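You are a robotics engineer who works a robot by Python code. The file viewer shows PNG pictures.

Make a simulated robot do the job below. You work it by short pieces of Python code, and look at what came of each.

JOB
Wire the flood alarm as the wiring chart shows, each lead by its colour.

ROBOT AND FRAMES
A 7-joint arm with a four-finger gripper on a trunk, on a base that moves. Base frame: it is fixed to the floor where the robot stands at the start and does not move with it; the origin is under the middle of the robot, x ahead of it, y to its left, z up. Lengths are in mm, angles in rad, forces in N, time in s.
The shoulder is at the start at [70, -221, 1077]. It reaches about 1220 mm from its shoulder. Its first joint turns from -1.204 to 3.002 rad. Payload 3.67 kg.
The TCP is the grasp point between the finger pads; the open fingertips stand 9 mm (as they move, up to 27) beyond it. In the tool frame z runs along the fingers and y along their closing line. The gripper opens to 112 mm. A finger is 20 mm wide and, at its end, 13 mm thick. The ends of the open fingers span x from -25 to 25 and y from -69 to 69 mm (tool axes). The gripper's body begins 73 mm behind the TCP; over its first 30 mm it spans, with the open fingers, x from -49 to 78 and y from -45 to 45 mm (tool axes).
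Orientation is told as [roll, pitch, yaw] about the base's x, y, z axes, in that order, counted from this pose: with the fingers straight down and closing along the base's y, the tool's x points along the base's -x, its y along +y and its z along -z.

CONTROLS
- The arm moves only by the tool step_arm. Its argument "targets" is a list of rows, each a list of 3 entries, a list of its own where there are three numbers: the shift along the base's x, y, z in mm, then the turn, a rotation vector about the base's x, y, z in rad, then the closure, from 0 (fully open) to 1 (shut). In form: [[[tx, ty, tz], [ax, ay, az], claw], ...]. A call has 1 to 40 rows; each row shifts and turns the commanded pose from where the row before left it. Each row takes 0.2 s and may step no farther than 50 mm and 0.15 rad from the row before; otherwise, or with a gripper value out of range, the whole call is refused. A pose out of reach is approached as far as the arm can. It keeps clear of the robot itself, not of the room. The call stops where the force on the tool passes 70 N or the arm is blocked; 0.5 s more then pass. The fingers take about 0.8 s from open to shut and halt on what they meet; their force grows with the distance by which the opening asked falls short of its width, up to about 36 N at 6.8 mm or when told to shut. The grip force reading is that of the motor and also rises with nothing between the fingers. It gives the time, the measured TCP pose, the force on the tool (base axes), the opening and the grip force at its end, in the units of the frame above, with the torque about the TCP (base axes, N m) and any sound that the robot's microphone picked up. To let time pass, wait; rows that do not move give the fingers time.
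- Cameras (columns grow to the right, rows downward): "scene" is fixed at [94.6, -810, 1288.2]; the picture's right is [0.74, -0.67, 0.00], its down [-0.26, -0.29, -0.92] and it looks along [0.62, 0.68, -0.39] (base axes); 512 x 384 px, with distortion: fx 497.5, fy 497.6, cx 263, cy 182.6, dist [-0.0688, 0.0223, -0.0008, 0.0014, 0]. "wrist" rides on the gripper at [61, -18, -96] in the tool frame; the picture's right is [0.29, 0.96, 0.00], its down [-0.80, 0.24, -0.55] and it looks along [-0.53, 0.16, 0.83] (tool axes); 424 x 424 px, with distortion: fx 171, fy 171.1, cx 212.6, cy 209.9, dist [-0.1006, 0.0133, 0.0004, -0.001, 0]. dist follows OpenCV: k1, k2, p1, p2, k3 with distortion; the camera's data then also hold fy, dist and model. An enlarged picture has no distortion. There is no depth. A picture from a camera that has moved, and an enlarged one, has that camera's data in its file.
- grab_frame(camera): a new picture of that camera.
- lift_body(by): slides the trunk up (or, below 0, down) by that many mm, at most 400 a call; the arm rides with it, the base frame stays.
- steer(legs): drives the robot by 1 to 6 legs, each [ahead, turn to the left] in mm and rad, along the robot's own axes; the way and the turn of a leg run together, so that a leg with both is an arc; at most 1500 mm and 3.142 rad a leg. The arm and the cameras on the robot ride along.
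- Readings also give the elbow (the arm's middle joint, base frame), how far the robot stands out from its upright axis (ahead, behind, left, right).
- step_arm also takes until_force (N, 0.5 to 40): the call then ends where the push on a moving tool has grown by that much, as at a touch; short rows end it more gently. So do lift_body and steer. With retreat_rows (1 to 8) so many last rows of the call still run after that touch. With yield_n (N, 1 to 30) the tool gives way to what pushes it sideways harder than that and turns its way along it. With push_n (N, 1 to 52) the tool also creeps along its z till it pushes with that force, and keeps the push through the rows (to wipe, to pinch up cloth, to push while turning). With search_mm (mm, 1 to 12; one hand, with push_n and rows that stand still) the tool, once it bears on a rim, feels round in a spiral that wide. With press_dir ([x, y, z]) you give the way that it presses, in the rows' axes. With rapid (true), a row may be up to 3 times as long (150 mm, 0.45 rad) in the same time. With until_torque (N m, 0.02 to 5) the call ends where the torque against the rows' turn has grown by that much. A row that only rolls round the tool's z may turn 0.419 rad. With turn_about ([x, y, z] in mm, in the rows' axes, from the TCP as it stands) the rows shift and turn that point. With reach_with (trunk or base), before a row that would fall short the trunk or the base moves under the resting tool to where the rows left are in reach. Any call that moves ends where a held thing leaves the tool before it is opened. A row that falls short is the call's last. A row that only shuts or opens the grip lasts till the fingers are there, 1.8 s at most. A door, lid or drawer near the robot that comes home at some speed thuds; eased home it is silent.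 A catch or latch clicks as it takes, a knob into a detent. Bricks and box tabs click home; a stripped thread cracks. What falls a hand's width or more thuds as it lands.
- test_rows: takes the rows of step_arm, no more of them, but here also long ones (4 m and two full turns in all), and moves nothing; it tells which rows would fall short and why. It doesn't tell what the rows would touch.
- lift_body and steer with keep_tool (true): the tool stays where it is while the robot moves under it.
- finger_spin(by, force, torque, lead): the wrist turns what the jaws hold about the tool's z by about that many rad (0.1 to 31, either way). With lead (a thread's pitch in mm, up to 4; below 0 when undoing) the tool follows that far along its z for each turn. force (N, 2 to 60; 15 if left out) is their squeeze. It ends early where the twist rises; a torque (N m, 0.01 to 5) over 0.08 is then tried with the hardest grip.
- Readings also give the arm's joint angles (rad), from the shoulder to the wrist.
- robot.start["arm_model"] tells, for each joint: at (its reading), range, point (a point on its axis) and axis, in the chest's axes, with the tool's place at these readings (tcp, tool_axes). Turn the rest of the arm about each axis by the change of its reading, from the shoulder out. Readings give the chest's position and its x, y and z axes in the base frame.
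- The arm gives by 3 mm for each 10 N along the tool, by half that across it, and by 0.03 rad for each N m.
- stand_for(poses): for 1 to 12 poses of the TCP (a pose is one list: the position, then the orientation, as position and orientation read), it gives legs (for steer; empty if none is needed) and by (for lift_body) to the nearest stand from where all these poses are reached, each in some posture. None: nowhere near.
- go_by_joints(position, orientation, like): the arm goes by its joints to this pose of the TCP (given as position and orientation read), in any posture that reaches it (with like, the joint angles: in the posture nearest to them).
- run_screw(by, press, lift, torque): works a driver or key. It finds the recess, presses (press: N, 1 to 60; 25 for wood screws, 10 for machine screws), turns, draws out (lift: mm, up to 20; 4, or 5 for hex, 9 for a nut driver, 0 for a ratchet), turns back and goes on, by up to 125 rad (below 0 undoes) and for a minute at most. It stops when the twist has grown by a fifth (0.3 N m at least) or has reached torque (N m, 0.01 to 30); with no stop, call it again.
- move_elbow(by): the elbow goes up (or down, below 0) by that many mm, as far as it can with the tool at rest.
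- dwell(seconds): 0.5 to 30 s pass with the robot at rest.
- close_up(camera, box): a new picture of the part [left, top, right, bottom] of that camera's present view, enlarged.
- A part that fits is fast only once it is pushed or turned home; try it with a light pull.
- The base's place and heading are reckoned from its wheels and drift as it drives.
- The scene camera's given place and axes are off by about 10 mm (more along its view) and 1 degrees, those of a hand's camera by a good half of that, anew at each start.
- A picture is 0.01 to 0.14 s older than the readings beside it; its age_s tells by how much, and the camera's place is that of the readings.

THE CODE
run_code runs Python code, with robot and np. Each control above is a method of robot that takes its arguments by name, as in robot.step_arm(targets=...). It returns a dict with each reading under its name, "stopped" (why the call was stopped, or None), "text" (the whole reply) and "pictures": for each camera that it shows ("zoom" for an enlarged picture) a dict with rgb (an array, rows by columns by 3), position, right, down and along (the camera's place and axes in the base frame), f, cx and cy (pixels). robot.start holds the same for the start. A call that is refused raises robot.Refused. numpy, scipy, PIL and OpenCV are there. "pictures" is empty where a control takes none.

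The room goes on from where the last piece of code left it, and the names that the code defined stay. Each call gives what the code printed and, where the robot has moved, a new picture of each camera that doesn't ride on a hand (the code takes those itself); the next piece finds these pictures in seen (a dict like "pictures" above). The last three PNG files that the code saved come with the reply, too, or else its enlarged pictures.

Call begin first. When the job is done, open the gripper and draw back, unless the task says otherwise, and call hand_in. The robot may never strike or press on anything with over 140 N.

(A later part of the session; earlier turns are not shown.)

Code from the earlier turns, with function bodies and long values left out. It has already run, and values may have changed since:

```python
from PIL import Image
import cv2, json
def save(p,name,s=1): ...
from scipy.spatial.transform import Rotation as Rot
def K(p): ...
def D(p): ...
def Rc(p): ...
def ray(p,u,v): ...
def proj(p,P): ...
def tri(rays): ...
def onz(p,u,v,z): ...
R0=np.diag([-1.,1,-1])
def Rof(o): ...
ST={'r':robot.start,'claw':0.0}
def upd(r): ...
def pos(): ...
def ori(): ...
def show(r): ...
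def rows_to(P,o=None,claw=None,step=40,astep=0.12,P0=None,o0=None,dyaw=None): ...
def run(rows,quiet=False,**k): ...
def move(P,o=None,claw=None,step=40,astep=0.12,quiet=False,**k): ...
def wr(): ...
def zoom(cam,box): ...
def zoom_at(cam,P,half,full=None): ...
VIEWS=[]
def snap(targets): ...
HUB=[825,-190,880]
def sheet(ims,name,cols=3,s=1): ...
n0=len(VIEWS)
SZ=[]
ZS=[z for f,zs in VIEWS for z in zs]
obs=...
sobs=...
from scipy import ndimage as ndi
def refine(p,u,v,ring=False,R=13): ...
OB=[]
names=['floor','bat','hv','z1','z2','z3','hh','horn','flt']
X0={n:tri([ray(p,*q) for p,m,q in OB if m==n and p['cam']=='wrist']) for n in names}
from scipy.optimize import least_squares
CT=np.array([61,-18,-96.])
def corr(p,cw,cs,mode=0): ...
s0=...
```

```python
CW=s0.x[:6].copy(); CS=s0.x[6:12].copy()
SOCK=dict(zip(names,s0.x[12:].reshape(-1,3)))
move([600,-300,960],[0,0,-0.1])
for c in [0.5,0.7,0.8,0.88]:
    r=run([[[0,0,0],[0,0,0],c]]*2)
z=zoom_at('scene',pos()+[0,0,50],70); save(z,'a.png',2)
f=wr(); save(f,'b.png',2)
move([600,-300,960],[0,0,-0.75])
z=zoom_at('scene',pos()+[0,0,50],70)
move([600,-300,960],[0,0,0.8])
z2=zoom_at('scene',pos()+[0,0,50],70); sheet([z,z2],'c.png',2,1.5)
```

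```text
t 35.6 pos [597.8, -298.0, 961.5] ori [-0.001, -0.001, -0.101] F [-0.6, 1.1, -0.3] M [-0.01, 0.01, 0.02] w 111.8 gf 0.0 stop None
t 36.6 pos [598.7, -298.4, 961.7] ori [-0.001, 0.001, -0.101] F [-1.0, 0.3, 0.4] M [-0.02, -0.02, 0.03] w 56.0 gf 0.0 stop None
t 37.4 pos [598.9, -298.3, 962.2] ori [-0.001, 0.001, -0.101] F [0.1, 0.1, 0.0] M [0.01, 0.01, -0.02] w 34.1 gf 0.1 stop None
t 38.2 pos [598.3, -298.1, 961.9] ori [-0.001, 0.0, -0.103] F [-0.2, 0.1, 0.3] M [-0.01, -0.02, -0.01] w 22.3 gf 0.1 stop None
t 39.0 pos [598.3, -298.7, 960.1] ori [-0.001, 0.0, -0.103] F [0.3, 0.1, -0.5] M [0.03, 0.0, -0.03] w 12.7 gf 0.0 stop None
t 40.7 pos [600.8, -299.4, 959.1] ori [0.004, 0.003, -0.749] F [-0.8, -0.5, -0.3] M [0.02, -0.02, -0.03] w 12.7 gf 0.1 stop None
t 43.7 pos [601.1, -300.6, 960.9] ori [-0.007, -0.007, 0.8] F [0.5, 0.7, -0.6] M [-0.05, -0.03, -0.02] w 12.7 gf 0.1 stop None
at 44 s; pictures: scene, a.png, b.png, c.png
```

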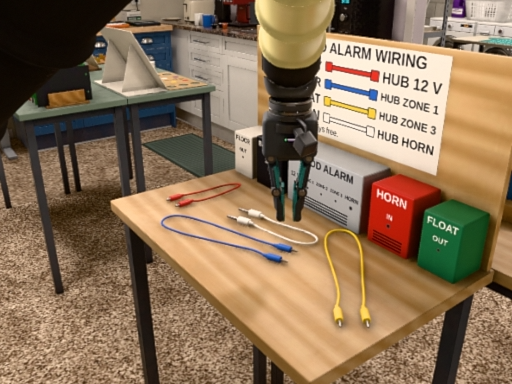

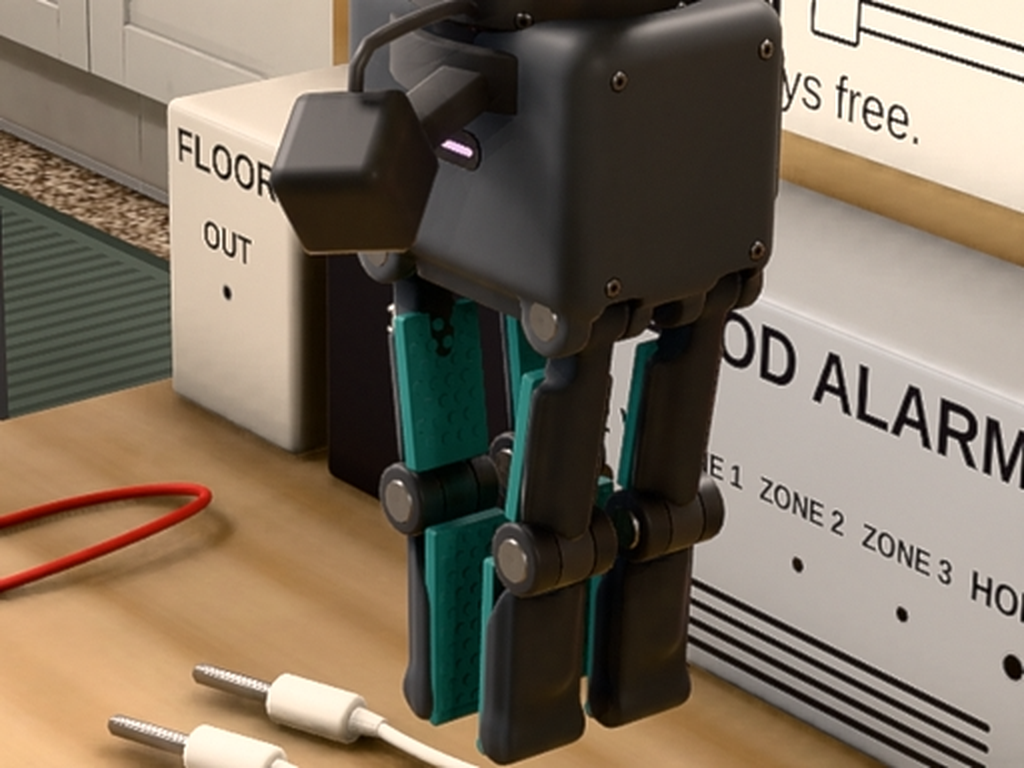

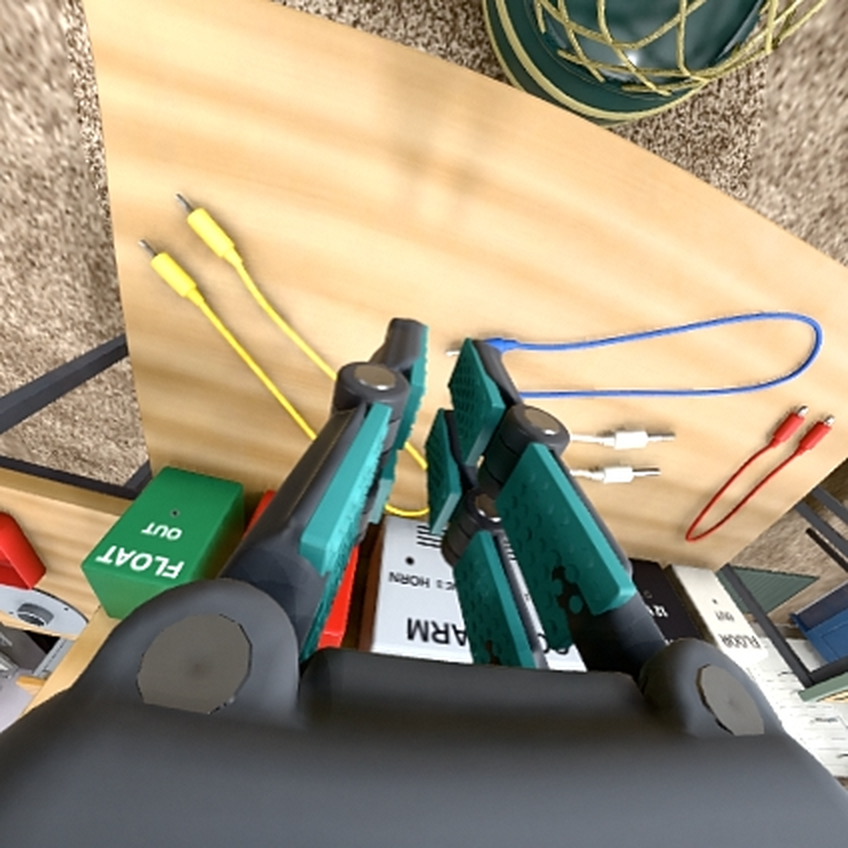

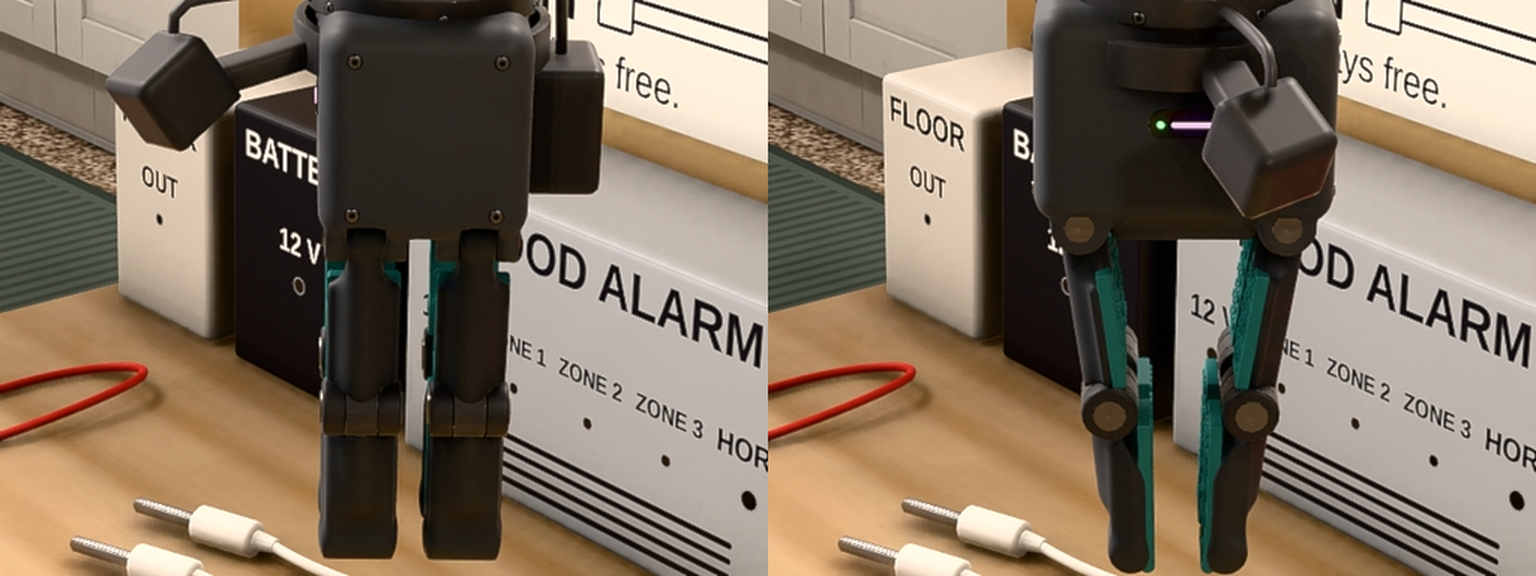

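```python
move([690,-190,930],[0,0,-0.0995],claw=0.5)
f=wr(); uv=proj(corr(dict(f,cam='wrist'),CW,CS),SOCK['z2']); box=[uv[0]-36,uv[1]-36,uv[0]+36,uv[1]+36]
log=[]
for d in [[0,0,0],[0,5,0],[0,-5,0],[0,-5,0],[0,5,0],[0,0,5],[0,0,-5],[0,0,-5],[0,0,5],[0,1,0],[0,-1,0],[0,0,1],[0,0,-1]]:
    r=run([[d,[0,0,0],0.5],[[0,0,0],[0,0,0],0.5]],quiet=True)
    z=zoom('wrist',box); z['cam']='wrist'; c=corr(z,CW,CS)
    pu=proj(c,SOCK['z2']); 
    g=cv2.GaussianBlur(z['rgb'].astype(np.float32).mean(2),(0,0),3); a=g[int(pu[1])-22:int(pu[1])+22,int(pu[0])-22:int(pu[0])+22]; iy,ix=np.unravel_index(a.argmin(),a.shape)
    q=refine(z,int(pu[0])-22+ix,int(pu[1])-22+iy,R=18)
    print(d,pos(),np.round(ori(),3).tolist(),z['position'],np.round(q,1),np.round(q-pu,1),r['joint angles'])
save(z,'a.png'); print(z['f'])
```

```text
t 45.8 pos [688.6, -191.3, 929.8] ori [0.006, 0.006, -0.1] F [0.8, -1.1, 0.3] M [-0.03, 0.02, -0.01] w 55.8 gf 0.1 stop None
[0, 0, 0] [ 688.6 -191.   929.8] [0.006, 0.004, -0.098] [ 627.6 -202.9 1026.4] [220.1 204.9] [ 5.3 -0.2] [2.489, 0.457, 0.457, 1.946, -0.834, -0.895, 0.841]
[0, 5, 0] [ 688.3 -186.   930.2] [0.006, 0.004, -0.098] [ 627.4 -199.1 1027.7] [199.7 201.1] [1.6 0.3] [2.485, 0.45, 0.463, 1.944, -0.831, -0.894, 0.845]
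[0, -5, 0] [ 688.3 -191.3  928.8] [0.006, 0.004, -0.098] [ 627.6 -204.  1026.6] [223.9 206.6] [4.6 2.5] [2.489, 0.457, 0.456, 1.946, -0.833, -0.894, 0.838]
[0, -5, 0] [ 689.4 -197.5  929.6] [0.006, 0.004, -0.098] [ 627.9 -210.4 1028.3] [244.5 205.5] [-4.4  4. ] [2.492, 0.463, 0.45, 1.946, -0.834, -0.895, 0.831]
[0, 5, 0] [ 687.2 -190.7  930.3] [0.005, 0.005, -0.098] [ 627.5 -202.1 1026.2] [218.7 203.3] [ 6.7 -1.7] [2.491, 0.454, 0.454, 1.944, -0.829, -0.894, 0.838]
[0, 0, 5] [ 688.5 -191.3  935.5] [0.005, 0.005, -0.098] [ 627.1 -204.1 1031.4] [223.2 186.6] [ 1.1 -0.2] [2.496, 0.456, 0.456, 1.943, -0.826, -0.901, 0.833]
[0, 0, -5] [ 689.4 -190.6  929.5] [0.005, 0.005, -0.098] [ 628.  -204.3 1027.3] [220.9 201.1] [-0.3 -0.9] [2.485, 0.459, 0.459, 1.944, -0.836, -0.897, 0.841]
[0, 0, -5] [ 689.5 -189.2  924.9] [0.005, 0.006, -0.098] [ 628.6 -203.7 1021. ] [219.2 222.9] [2.2 1.2] [2.48, 0.456, 0.456, 1.946, -0.841, -0.887, 0.845]
[0, 0, 5] [ 688.8 -190.9  930. ] [0.005, 0.005, -0.098] [ 628.2 -202.6 1025.6] [218.6 201. ] [ 5.5 -5.9] [2.485, 0.456, 0.457, 1.944, -0.834, -0.894, 0.84]
[0, 1, 0] [ 689.4 -190.1  928.7] [0.005, 0.005, -0.098] [ 627.2 -202.5 1027. ] [217.3 204.3] [ 3.5 -1.6] [2.485, 0.456, 0.457, 1.944, -0.834, -0.894, 0.841]
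[0, -1, 0] [ 689.3 -190.1  928.8] [0.005, 0.005, -0.098] [ 627.1 -202.5 1027.1] [217.1 203.9] [ 3.5 -1.8] [2.487, 0.456, 0.457, 1.944, -0.834, -0.894, 0.841]
[0, 0, 1] [ 689.1 -190.5  929.8] [0.005, 0.005, -0.098] [ 627.5 -202.9 1027.7] [219.1 200.8] [4.2 0.4] [2.487, 0.456, 0.457, 1.944, -0.834, -0.895, 0.84]
[0, 0, -1] [ 689.9 -191.   929.7] [0.005, 0.005, -0.098] [ 628.3 -203.9 1025.6] [221.3 204.4] [ 2.7 -3.1] [2.485, 0.456, 0.456, 1.944, -0.834, -0.894, 0.84]
961.3
at 53 s; pictures: scene, a.png
```

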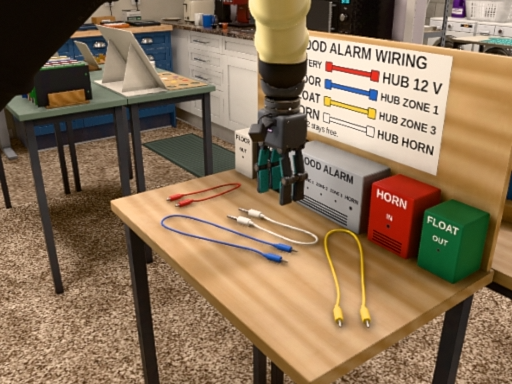

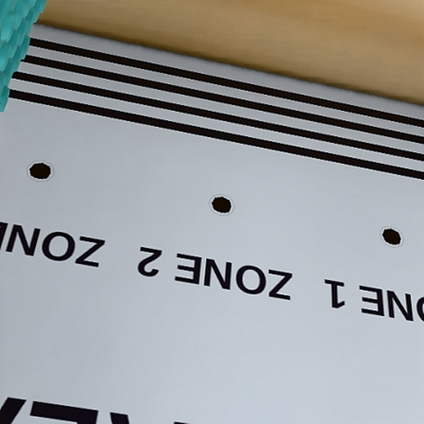

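```python
CMD={'p':np.array([688.9,-190.9,929.6]),'R':Rof([0,0,-0.0995])}
def cori(): return Rot.from_matrix(CMD['R']@R0.T).as_euler('xyz')
def rows_to(P,o=None,claw=None,step=40,astep=0.12,via=0):
    claw=ST['claw'] if claw is None else claw
    dp=np.array(P,float)-CMD['p']
    rv=np.zeros(3) if o is None else Rot.from_matrix(Rof(o)@CMD['R'].T).as_rotvec()
    if via and np.sign(rv[2])!=via and np.linalg.norm(rv)>1e-3:
        a=np.linalg.norm(rv); rv=rv/a*(a-2*np.pi)
    n=max(1,int(np.ceil(max(np.linalg.norm(dp)/step,np.linalg.norm(rv)/astep))))
    return [[(dp/n).tolist(),(rv/n).tolist(),claw] for _ in range(n)]
def resync():
    CMD['p']=pos(); CMD['R']=Rof(ori())
def run(rows,quiet=False,**k):
    for i in range(0,len(rows),40):
        ch=rows[i:i+40]
        r=upd(robot.step_arm(targets=ch,**k))
        for d,w,c in ch:
            CMD['p']=CMD['p']+np.array(d); CMD['R']=Rot.from_rotvec(w).as_matrix()@CMD['R']
        if r['stopped'] or 'push_n' in k or 'yield_n' in k:
            resync(); break
    ST['claw']=rows[-1][2]
    e=pos()-CMD['p']; eo=Rot.from_matrix(Rof(ori())@CMD['R'].T).as_rotvec()
    if not quiet or r['stopped']: show(r)
    if np.linalg.norm(e)>3.5 or np.linalg.norm(eo)>0.025: print('  !! off command by',e,np.round(eo,3).tolist())
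    return r
def move(P,o=None,claw=None,step=40,astep=0.12,quiet=False,via=0,**k):
    return run(rows_to(P,o,claw,step,astep,via),quiet=quiet,**k)
def rel(d,**k): return move(CMD['p']+np.array(d,float),**k)
def grip(c,n=2,**k): return run([[[0,0,0],[0,0,0],c]]*n,**k)
YAW=-0.0995
move([560,-290,900],[0,0,YAW],claw=0.8)
move([560,-290,855],[0,0,YAW])
r=move([560,-290,825],step=2,until_force=3); print(r['text'])
r=upd(robot.dwell(seconds=0.6)); show(r)
z=zoom_at('scene',pos()+[0,0,-10],42); save(z,'a.png',2)
```

```text
t 55.2 pos [557.8, -290.5, 899.0] ori [0.005, 0.006, -0.098] F [0.5, 0.6, -0.2] M [-0.01, 0.01, 0.01] w 22.8 gf 0.2 stop None
t 56.1 pos [558.4, -291.4, 854.2] ori [0.005, 0.006, -0.098] F [-0.1, -0.2, 0.1] M [0.02, 0.0, -0.02] w 22.8 gf 0.1 stop None
t 57.7 pos [558.3, -290.5, 847.3] ori [0.005, 0.005, -0.098] F [-0.6, -1.1, 1.9] M [-0.05, -0.08, -0.07] w 22.8 gf 0.5 stop stopped in row 6: the force on the tool changed by as much as was asked; the commanded pose now lies on the row's line, as far along as the tool got
time_s: 57.7
position: [558.3, -290.5, 847.3]
orientation: [0.005, 0.005, -0.098]
ft_force: [-0.6, -1.1, 1.9]
moment: [-0.05, -0.08, -0.07]
grip_width: 22.8
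gripper_force: 0.5
joint angles: [2.599, 0.585, 0.183, 2.258, -1.091, -0.677, 0.934]
elbow: [324.3, -507.0, 1431.6]
joints allow a turn about the tool's z of: [3.665, -4.014]
trunk travel left (down, up): [-525.0, 315.0]
robot x, y, heading: [1.7, -0.0, -0.0]
stands out: [630.0, 280.0, 300.0, 596.0]
chest position: [-0.1, -1.3, 1076.5]
chest axes: [[1.0, 0.0, -0.0001], [0.0, 1.0, 0.0005], [0.0001, -0.0005, 1.0]]
stopped in row 6: the force on the tool changed by as much as was asked; the commanded pose now lies on the row's line, as far along as the tool got
t 58.3 pos [558.3, -290.4, 847.3] ori [0.005, 0.005, -0.098] F [-0.1, 1.0, 1.2] M [-0.03, -0.02, -0.01] w 22.8 gf 0.0 stop None
at 58 s; pictures: scene, a.png
```

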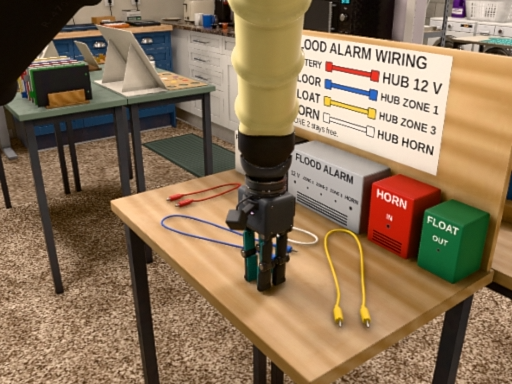

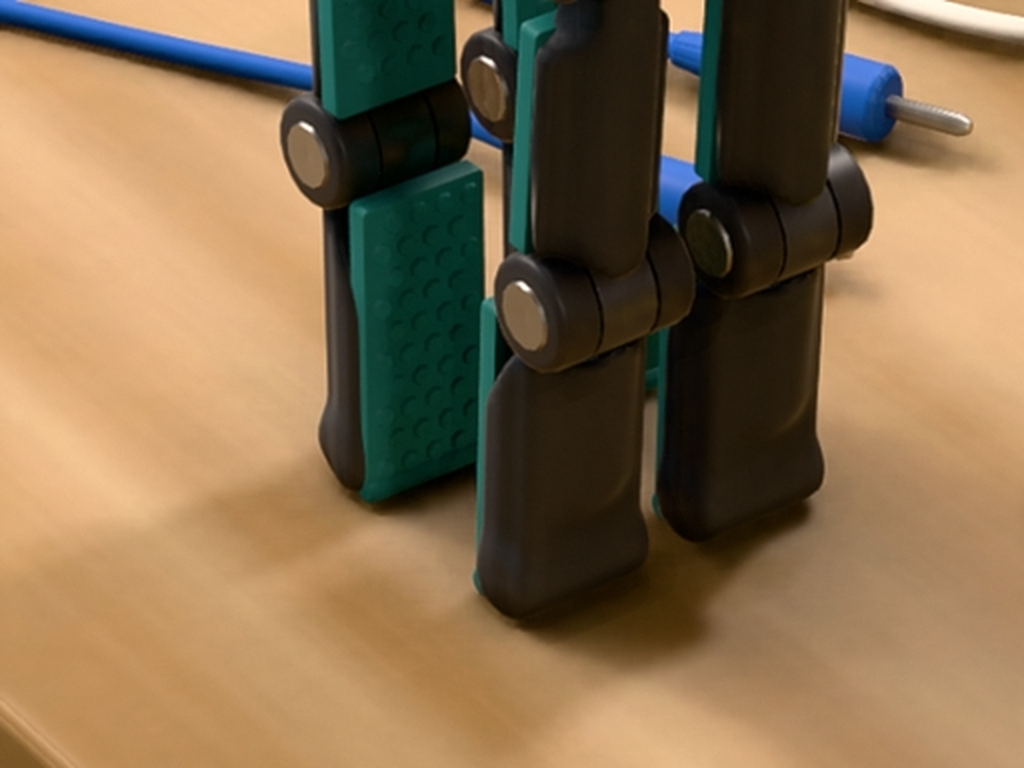

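```python
ZT=847.3
move([600,-250,930],[0,0,YAW])
def cz(cam,P,half):
    """calibrated enlarged picture round P"""
    f=robot.grab_frame(camera=cam)['pictures'][cam]; f['cam']=cam
    z=zoom_at(cam,P,half,corr(f,CW,CS)); z['cmd']=CMD['p'].copy(); z['cmdR']=CMD['R'].copy()
    if cam=='wrist':
        z['position']=0.5*(np.array(z['position'])+z['tcp']+Rof(z['ori'])@np.array([59.7,-18.1,-96.5]))
    return corr(z,CW,CS)
move([700,-90,920],[0,0,np.pi/2],claw=0.3); upd(robot.dwell(seconds=0.5))
A=cz('wrist',[705,-90,825],60); save(A,'a.png',2)
move([650,-240,920],[0,0,YAW]); upd(robot.dwell(seconds=0.5))
B=cz('wrist',[650,-240,825],60); save(B,'b.png',2)
move([600,50,960]);
C=cz('scene',[680,-160,825],48); save(C,'c.png',2)
```

```text
t 59.3 pos [600.6, -250.7, 930.3] ori [-0.001, -0.004, -0.1] F [0.7, -0.4, 0.2] M [0.04, 0.02, 0.02] w 22.8 gf 0.0 stop None
t 62.5 pos [701.4, -90.8, 921.4] ori [0.004, 0.001, 1.575] F [0.0, 0.0, 0.5] M [0.03, -0.02, 0.0] w 78.8 gf 0.0 stop None
t 66.3 pos [649.1, -239.4, 922.5] ori [0.004, -0.003, -0.1] F [0.0, -0.2, -0.7] M [-0.05, 0.02, 0.0] w 78.8 gf 0.2 stop None
t 68.9 pos [601.2, 52.4, 963.1] ori [0.001, -0.004, -0.097] F [-0.6, -0.4, 0.9] M [-0.01, 0.0, 0.03] w 78.8 gf 0.0 stop None
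  !! off command by [1.2 2.4 3.1] [0.001, -0.004, 0.003]
at 69 s; pictures: scene, a.png, b.png, c.png
```

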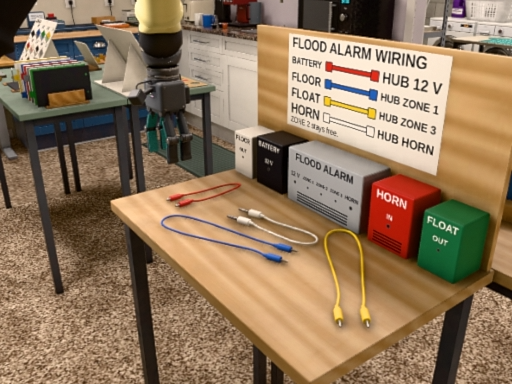

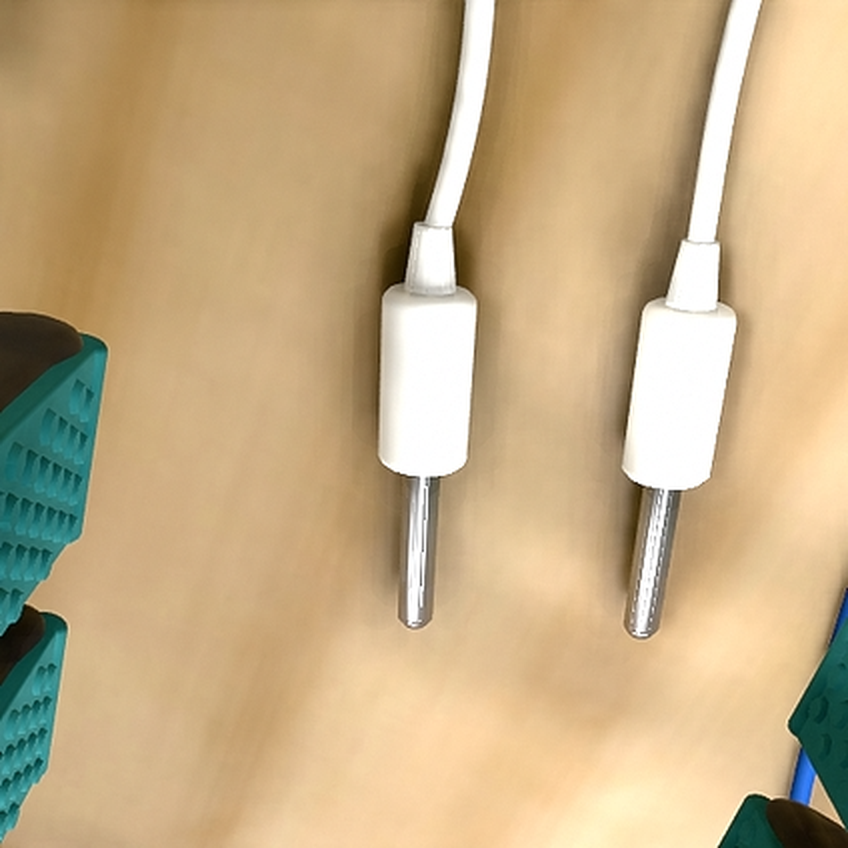

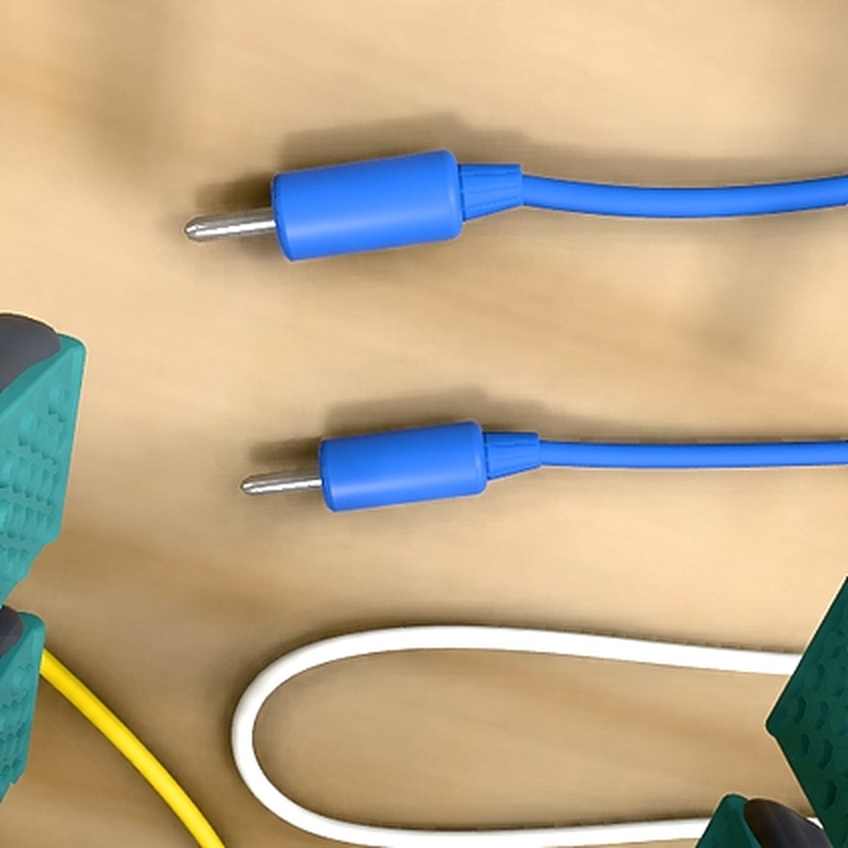

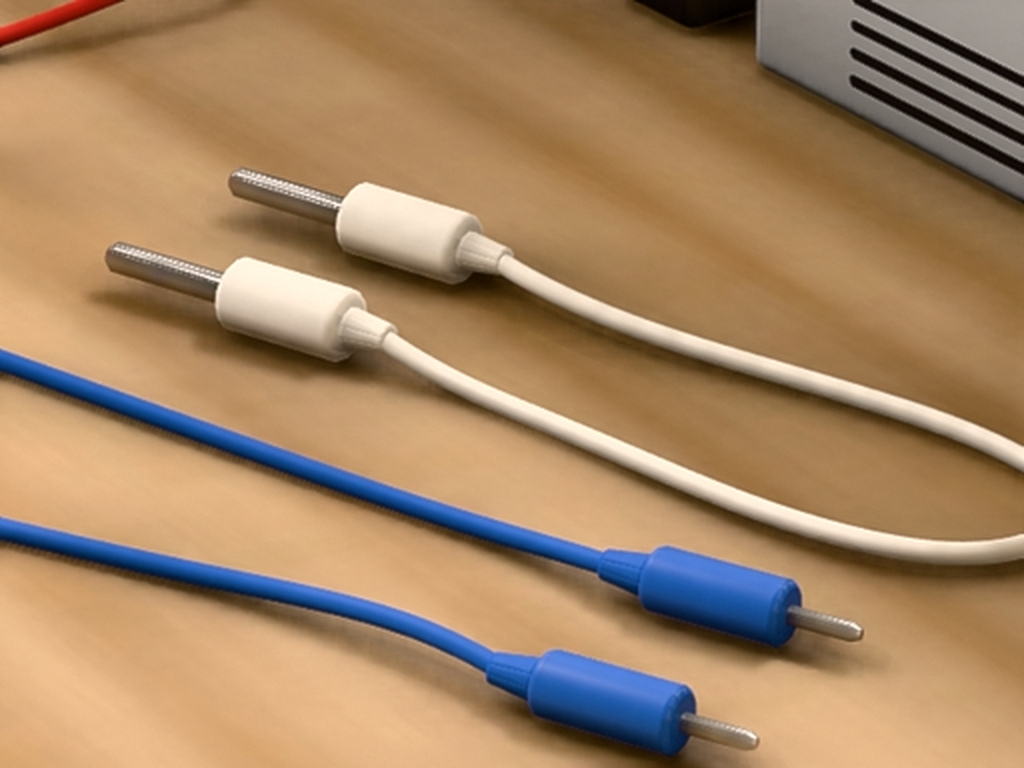

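```python
def h(uv): return ((uv[0]+0.5)/2-0.5,(uv[1]+0.5)/2-0.5)
for n,W,w,s in [('w1 tip',A,(414,625),(232,181)),('w1 boot',A,(434,226),(508,261)),('w2 tip',A,(641,635),(109,255)),('w2 boot',A,(701,243),(392,338)),
  ('b1 tip',B,(243,486),(862,632)),('b1 boot',B,(540,450),(602,563)),('b2 tip',B,(186,230),(758,742)),('b2 boot',B,(523,184),(489,667))]:
    print(n,tri([ray(W,*h(w)),ray(C,*h(s))]))
def topview(p,c,z,half=60,s=6,yaw=0,grid=10):
    """picture resampled on the level plane z; up = direction yaw"""
    n=int(2*half*s); a=np.array([np.cos(yaw),np.sin(yaw),0]); l=np.array([-np.sin(yaw),np.cos(yaw),0])
    jj,ii=np.meshgrid(np.arange(n),np.arange(n))
    P=np.array([c[0],c[1],z])+(half-ii[...,None]/s)*a+(half-jj[...,None]/s)*l
    uv=proj(p,P.reshape(-1,3)).reshape(n,n,2).astype(np.float32)
    im=cv2.remap(p['rgb'],uv[...,0],uv[...,1],cv2.INTER_CUBIC)
    if grid:
        o=im.copy()
        for k in np.arange(-(half//grid)*grid,half+1,grid):
            q=int(round((half-k)*s)); col=(255,0,255) if k==0 else (0,0,0)
            cv2.line(o,(q,0),(q,n),col,1); cv2.line(o,(0,q),(n,q),col,1)
        im=cv2.addWeighted(im,0.7,o,0.3,0)
    return im
sheet([topview(A,[705,-80],828,50,7,np.pi/2),topview(B,[640,-245],827,50,7,-np.pi/2)],'a.png',2)
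```

```text
w1 tip (array([696.7 , -58.32, 825.46]), [0.71, 0.71])
w1 boot (array([ 712.94, -121.93,  825.36]), [1.16, 1.16])
w2 tip (array([657.38, -68.19, 825.81]), [0.52, 0.52])
w2 boot (array([ 674.67, -131.27,  825.72]), [1.04, 1.04])
b1 tip (array([ 663.1 , -266.86,  825.27]), [0.02, 0.02])
b1 boot (array([ 647.28, -219.71,  824.96]), [0.4, 0.4])
b2 tip (array([ 625.41, -279.63,  825.25]), [0.22, 0.22])
b2 boot (array([ 609.38, -232.2 ,  824.94]), [0.63, 0.63])
at 69 s; pictures: a.png
```

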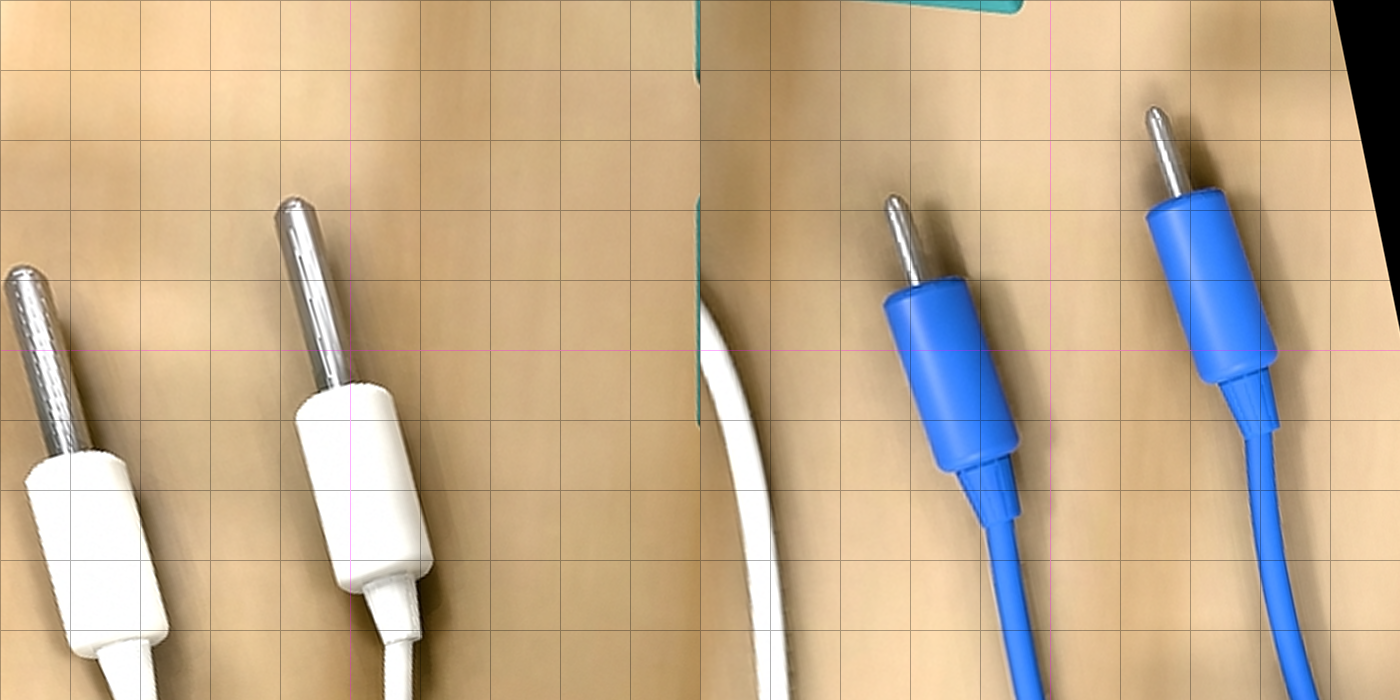

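```python
def run(rows,quiet=False,**k):
    for i in range(0,len(rows),40):
        ch=rows[i:i+40]
        r=upd(robot.step_arm(targets=ch,**k))
        for d,w,c in ch:
            CMD['p']=CMD['p']+np.array(d); CMD['R']=Rot.from_rotvec(w).as_matrix()@CMD['R']
        if r['stopped'] or 'push_n' in k or 'yield_n' in k:
            resync(); break
    ST['claw']=rows[-1][2]
    e=pos()-CMD['p']; eo=Rot.from_matrix(Rof(ori())@CMD['R'].T).as_rotvec()
    if not quiet or r['stopped']: show(r)
    if np.linalg.norm(e)>3.5 or np.linalg.norm(eo)>0.025: print('  !! off command by',e,np.round(eo,3).tolist())
    if np.linalg.norm(r['ft_force'])<3:
        CMD['p']=CMD['p']+0.3*e; CMD['R']=Rot.from_rotvec(0.3*eo).as_matrix()@CMD['R']
    return r
def unit(y): return np.array([np.cos(y),np.sin(y),0.])
PIN={'white':30.,'blue':14.,'yellow':14.}
OUT=30.
def grasp_pose(tip,boot,pin):
    a=np.array(tip[:2])-np.array(boot[:2]); y=np.arctan2(a[1],a[0]); P=np.array([tip[0],tip[1],0])-unit(y)*(pin+OUT); return P,y
G,gy=grasp_pose((696.7,-58.3),(712.9,-121.9),30); print(G,gy)
move([680,-100,940],[0,0,gy],claw=0.75,via=1)
move([G[0],G[1],875],[0,0,gy]); upd(robot.dwell(seconds=0.5))
A=cz('wrist',[705,-90,826],50); C=cz('scene',[705,-100,840],43)
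sheet([A,C],'a.png',2,1.6); Image.fromarray(topview(A,CMD['p']+unit(gy)*20,826,50,8,gy)).save('b.png')
```

```text
[ 711.51 -116.44    0.  ] 1.8202095506529428
t 72.6 pos [679.3, -100.2, 939.8] ori [-0.005, -0.004, 1.823] F [-0.2, 1.6, 0.6] M [-0.04, -0.05, 0.04] w 27.5 gf 0.1 stop None
t 73.4 pos [712.5, -116.8, 873.5] ori [-0.002, -0.004, 1.82] F [0.2, -0.7, 0.3] M [-0.03, -0.02, 0.02] w 27.5 gf 0.1 stop None
at 74 s; pictures: scene, a.png, b.png
```

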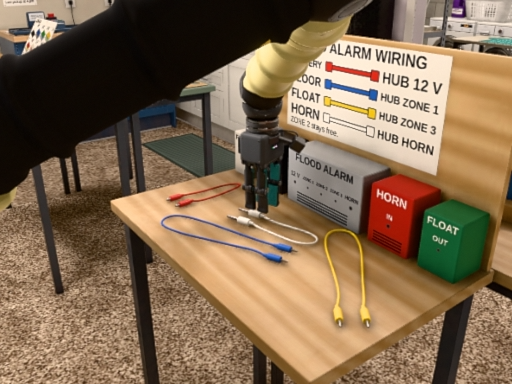

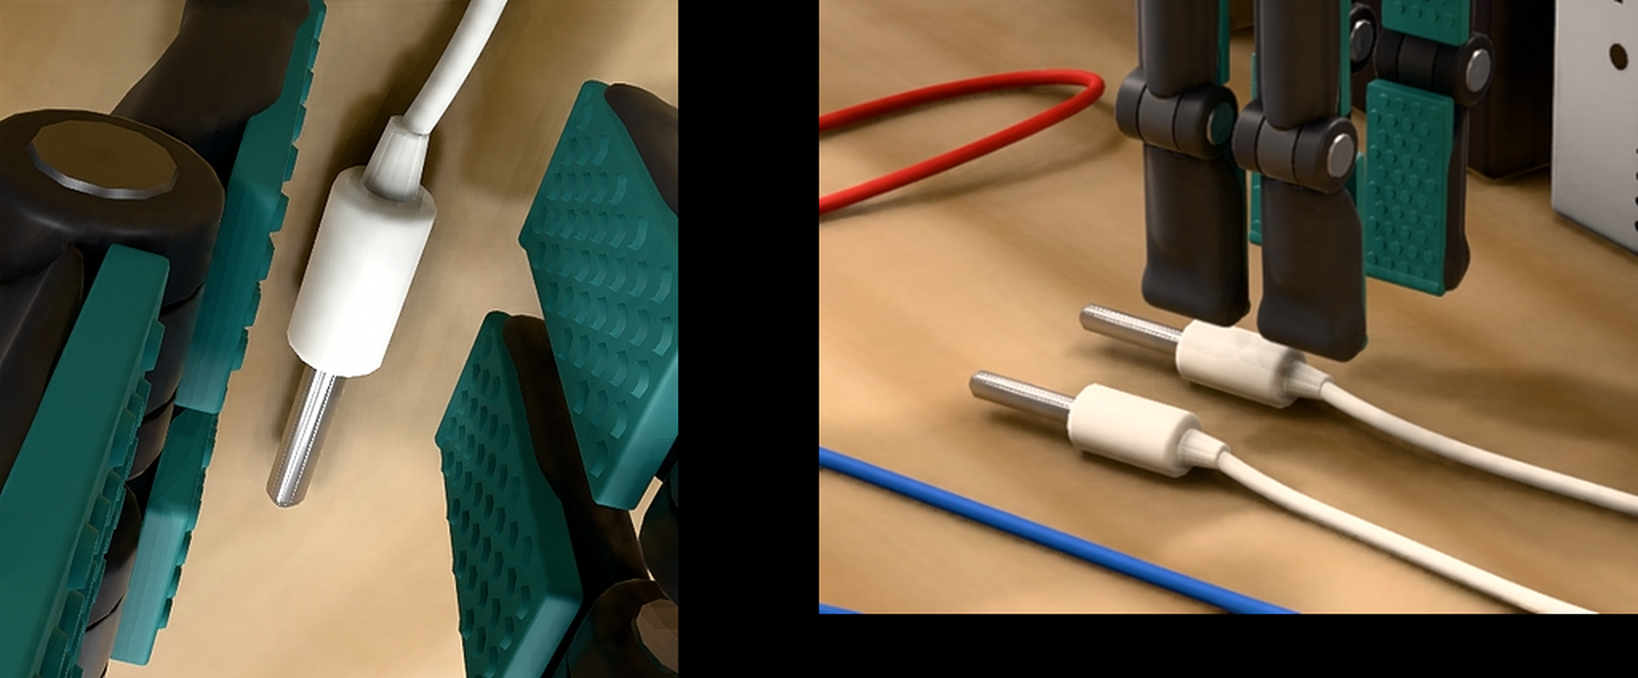

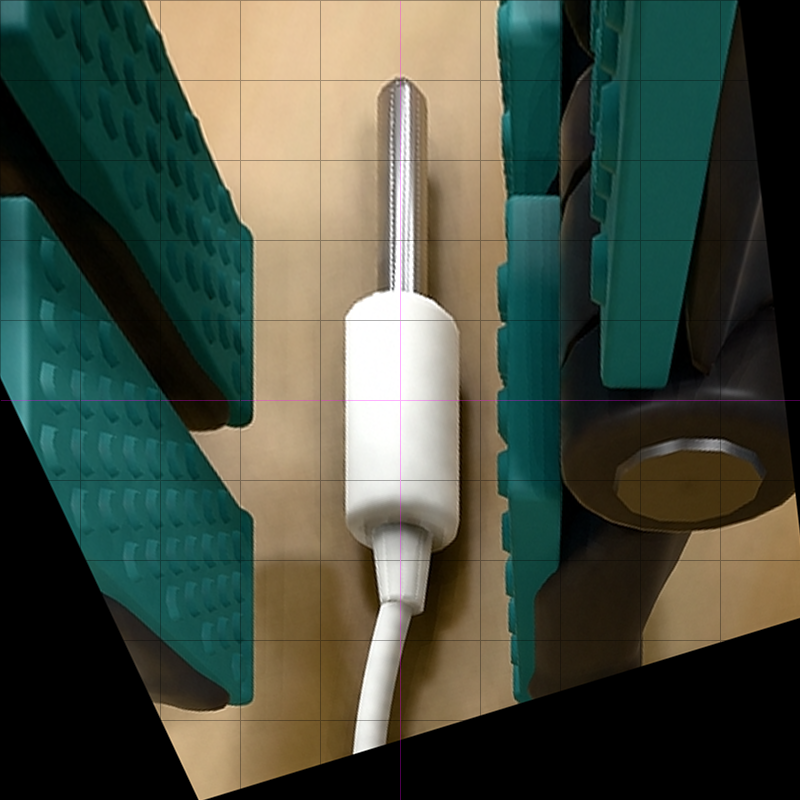

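```python
r=move([G[0],G[1],849],step=5,until_force=4)
A0=cz('wrist',[705,-90,826],50)
r=grip(0.84); r=grip(0.9); r=grip(1.0)
r=upd(robot.dwell(seconds=0.5)); show(r)
A=cz('wrist',[705,-90,826],50); C=cz('scene',[705,-100,840],43)
r=rel([0,0,25],step=10); upd(robot.dwell(seconds=0.5))
A2=cz('wrist',[705,-90,851],50); C2=cz('scene',[705,-100,850],43)
sheet([A0,A,A2,C,C2],'a.png',3,1.2)
```

```text
t 75.5 pos [712.0, -117.9, 849.6] ori [-0.002, -0.004, 1.822] F [-0.4, -0.7, -0.2] M [0.04, -0.03, -0.03] w 27.5 gf 0.0 stop None
t 76.2 pos [712.1, -118.3, 849.5] ori [0.002, -0.001, 1.82] F [0.4, 0.4, -0.3] M [0.02, -0.01, -0.01] w 17.8 gf 0.0 stop None
t 77.0 pos [711.5, -118.0, 849.4] ori [0.002, -0.001, 1.82] F [0.3, -0.8, 1.0] M [-0.01, -0.02, -0.02] w 14.4 gf 10.4 stop None
t 77.8 pos [711.7, -118.2, 849.4] ori [0.002, -0.003, 1.82] F [0.3, -0.2, 0.4] M [0.02, 0.04, -0.01] w 14.4 gf 35.3 stop None
t 78.4 pos [711.7, -118.3, 849.4] ori [0.002, -0.003, 1.82] F [0.4, 0.4, 1.1] M [0.03, 0.0, 0.0] w 14.4 gf 35.3 stop None
t 79.9 pos [712.1, -116.8, 874.7] ori [0.002, -0.003, 1.82] F [-0.1, -0.6, -0.3] M [0.02, 0.02, 0.01] w 14.4 gf 35.5 stop None
at 80 s; pictures: scene, a.png
```

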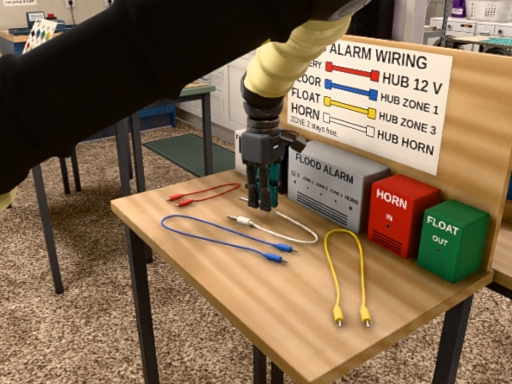

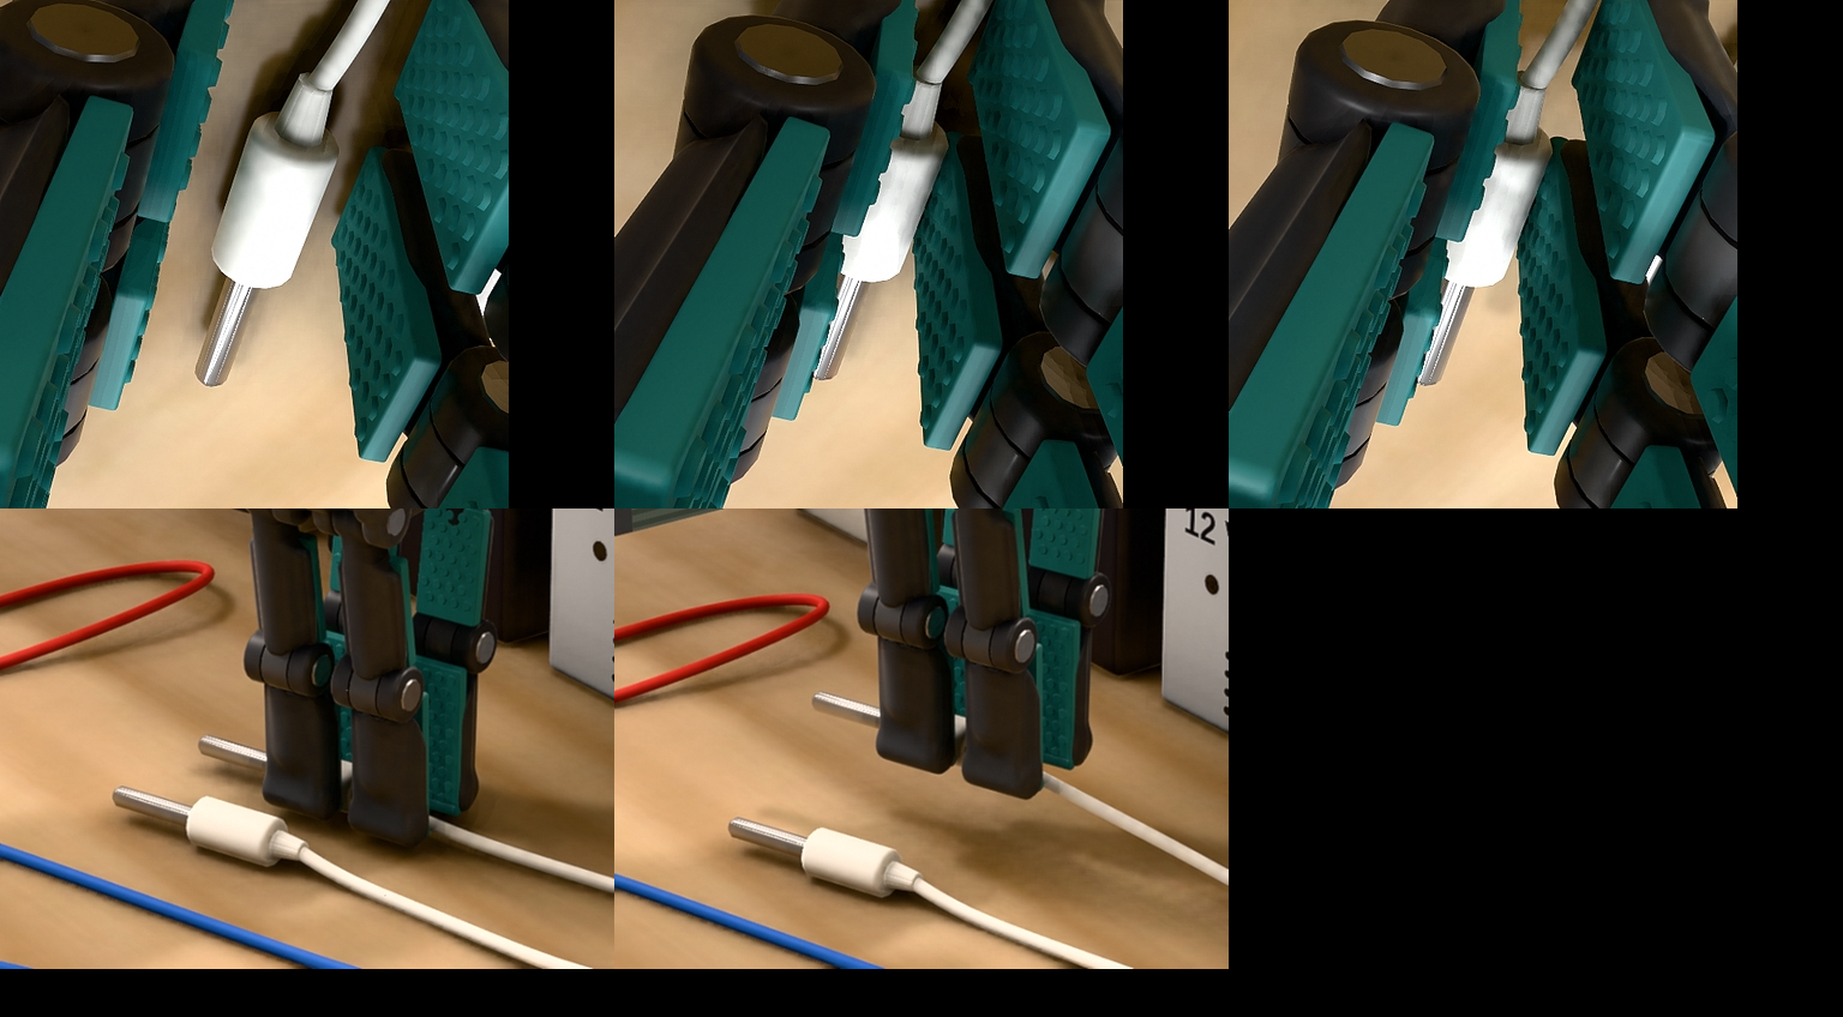

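```python
N=unit(YAW); L=np.array([-N[1],N[0],0]); UP=np.array([0,0,1.])
TIP=np.array([-60.5,0,23.2])
def tcp_for(sock,gap,o=None,tip=None):
    o=[0,0,YAW] if o is None else o
    return SOCK[sock]-N*gap-Rof(o)@(TIP if tip is None else tip)
move([722,-160,900],[0,0,1.2],step=15,astep=0.08)
move([715,-260,900],[0,0,0.3],step=15,astep=0.08)
move(tcp_for('horn',25),[0,0,YAW],step=15,astep=0.08); upd(robot.dwell(seconds=0.5))
def look(sock,name='a.png',wh=36,sh=43):
    P=SOCK[sock]-N*12
    A=cz('wrist',P,wh); C=cz('scene',P,sh)
    sheet([A,C],name,2,2); return A,C
A,C=look('horn')
print(proj(A,SOCK['horn'])*2,proj(C,SOCK['horn'])*2+[1024,0]); T=CMD['p']+CMD['R']@TIP; print(proj(A,T)*2,proj(C,T)*2+[1024,0])
```

```text
t 82.5 pos [723.8, -159.4, 898.6] ori [0.0, 0.001, 1.197] F [-0.4, -0.3, 0.3] M [0.05, 0.02, 0.03] w 14.4 gf 35.4 stop None
t 85.4 pos [715.6, -259.2, 898.7] ori [0.0, 0.0, 0.301] F [0.0, -0.2, 1.0] M [0.0, 0.02, 0.0] w 14.4 gf 35.1 stop None
t 87.6 pos [709.5, -357.0, 891.1] ori [0.0, 0.001, -0.093] F [0.3, 0.4, 0.5] M [-0.01, 0.0, 0.01] w 14.4 gf 35.1 stop None
[396.49 503.94] [1582.28  358.98]
[469.63 312.48] [1471.43  405.38]
at 88 s; pictures: scene
```

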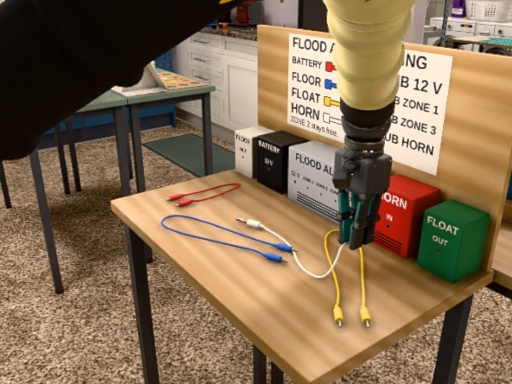

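View /workdir/runs/start0/a.png

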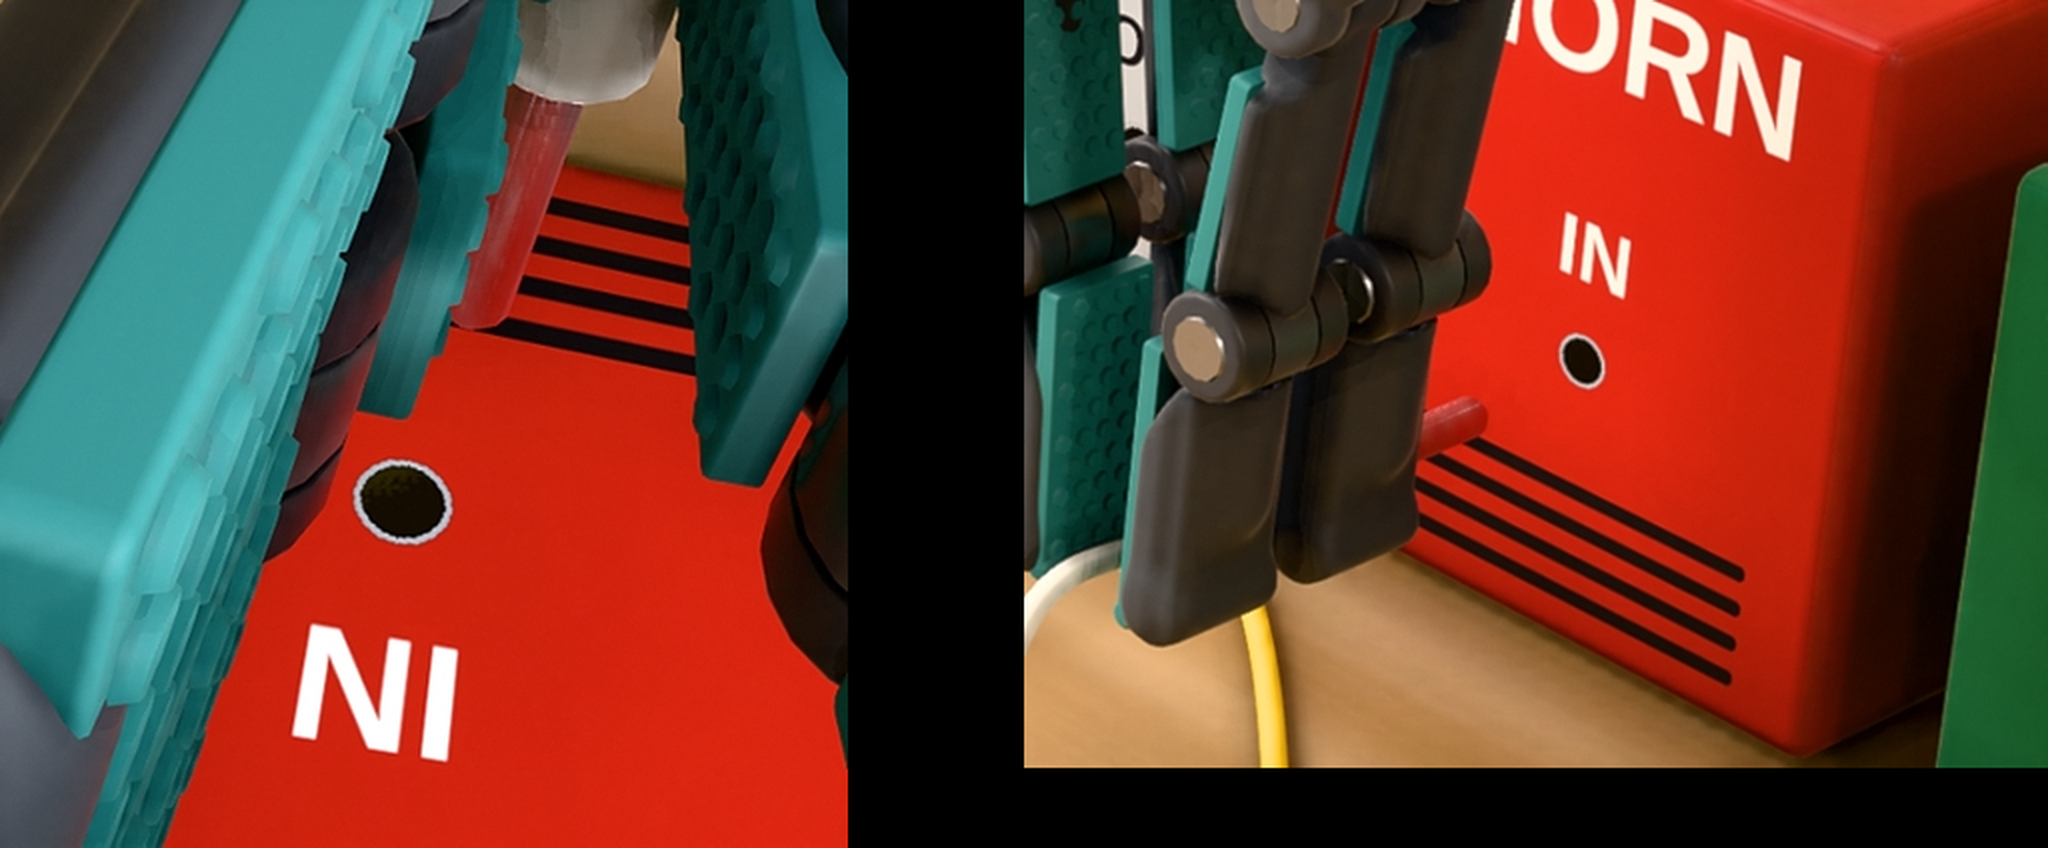

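```python
SC=1.8
def look(sock,name='a.png',wh=36,sh=43):
    P=SOCK[sock]-N*12
    A=cz('wrist',P,wh); C=cz('scene',P,sh)
    im=np.zeros((424,424+512,3),np.uint8); im[:,:424]=A['rgb']; im[:384,424:]=C['rgb']
    Image.fromarray(im).resize((936*2,848),Image.LANCZOS).save(name)
    T=CMD['p']+CMD['R']@TIP
    print('pred sock',proj(A,SOCK[sock])*2+.5,proj(C,SOCK[sock])*2+[848.5,.5],'tip',proj(A,T)*2+.5,proj(C,T)*2+[848.5,.5])
    return A,C
def tri2(w,s): return tri([ray(A,*h(w)),ray(C,*h((s[0]-848,s[1])))])
def nlu(d): return np.array([d@N,d@L,d[2]])
t,e1=tri2((474,314),(1480-176,410)); s_,e2=tri2((403,502),(1582-176,361)); print(nlu(s_-t),e1,e2,nlu(s_-SOCK['horn']))
move(tcp_for('horn',5),step=8); upd(robot.dwell(seconds=0.5))
A,C=look('horn')
```

```text
[22.98 -0.43  1.42] [0.26, 0.26] [0.05, 0.05] [ 0.52  0.55 -0.68]
t 89.1 pos [729.9, -358.6, 890.4] ori [0.0, 0.003, -0.093] F [0.4, 0.7, 0.0] M [0.02, 0.02, 0.04] w 14.4 gf 35.2 stop None
pred sock [394.95 503.95] [1406.78  359.48] tip [416.48 461.39] [1382.74  369.28]
at 90 s; pictures: scene, a.png
```

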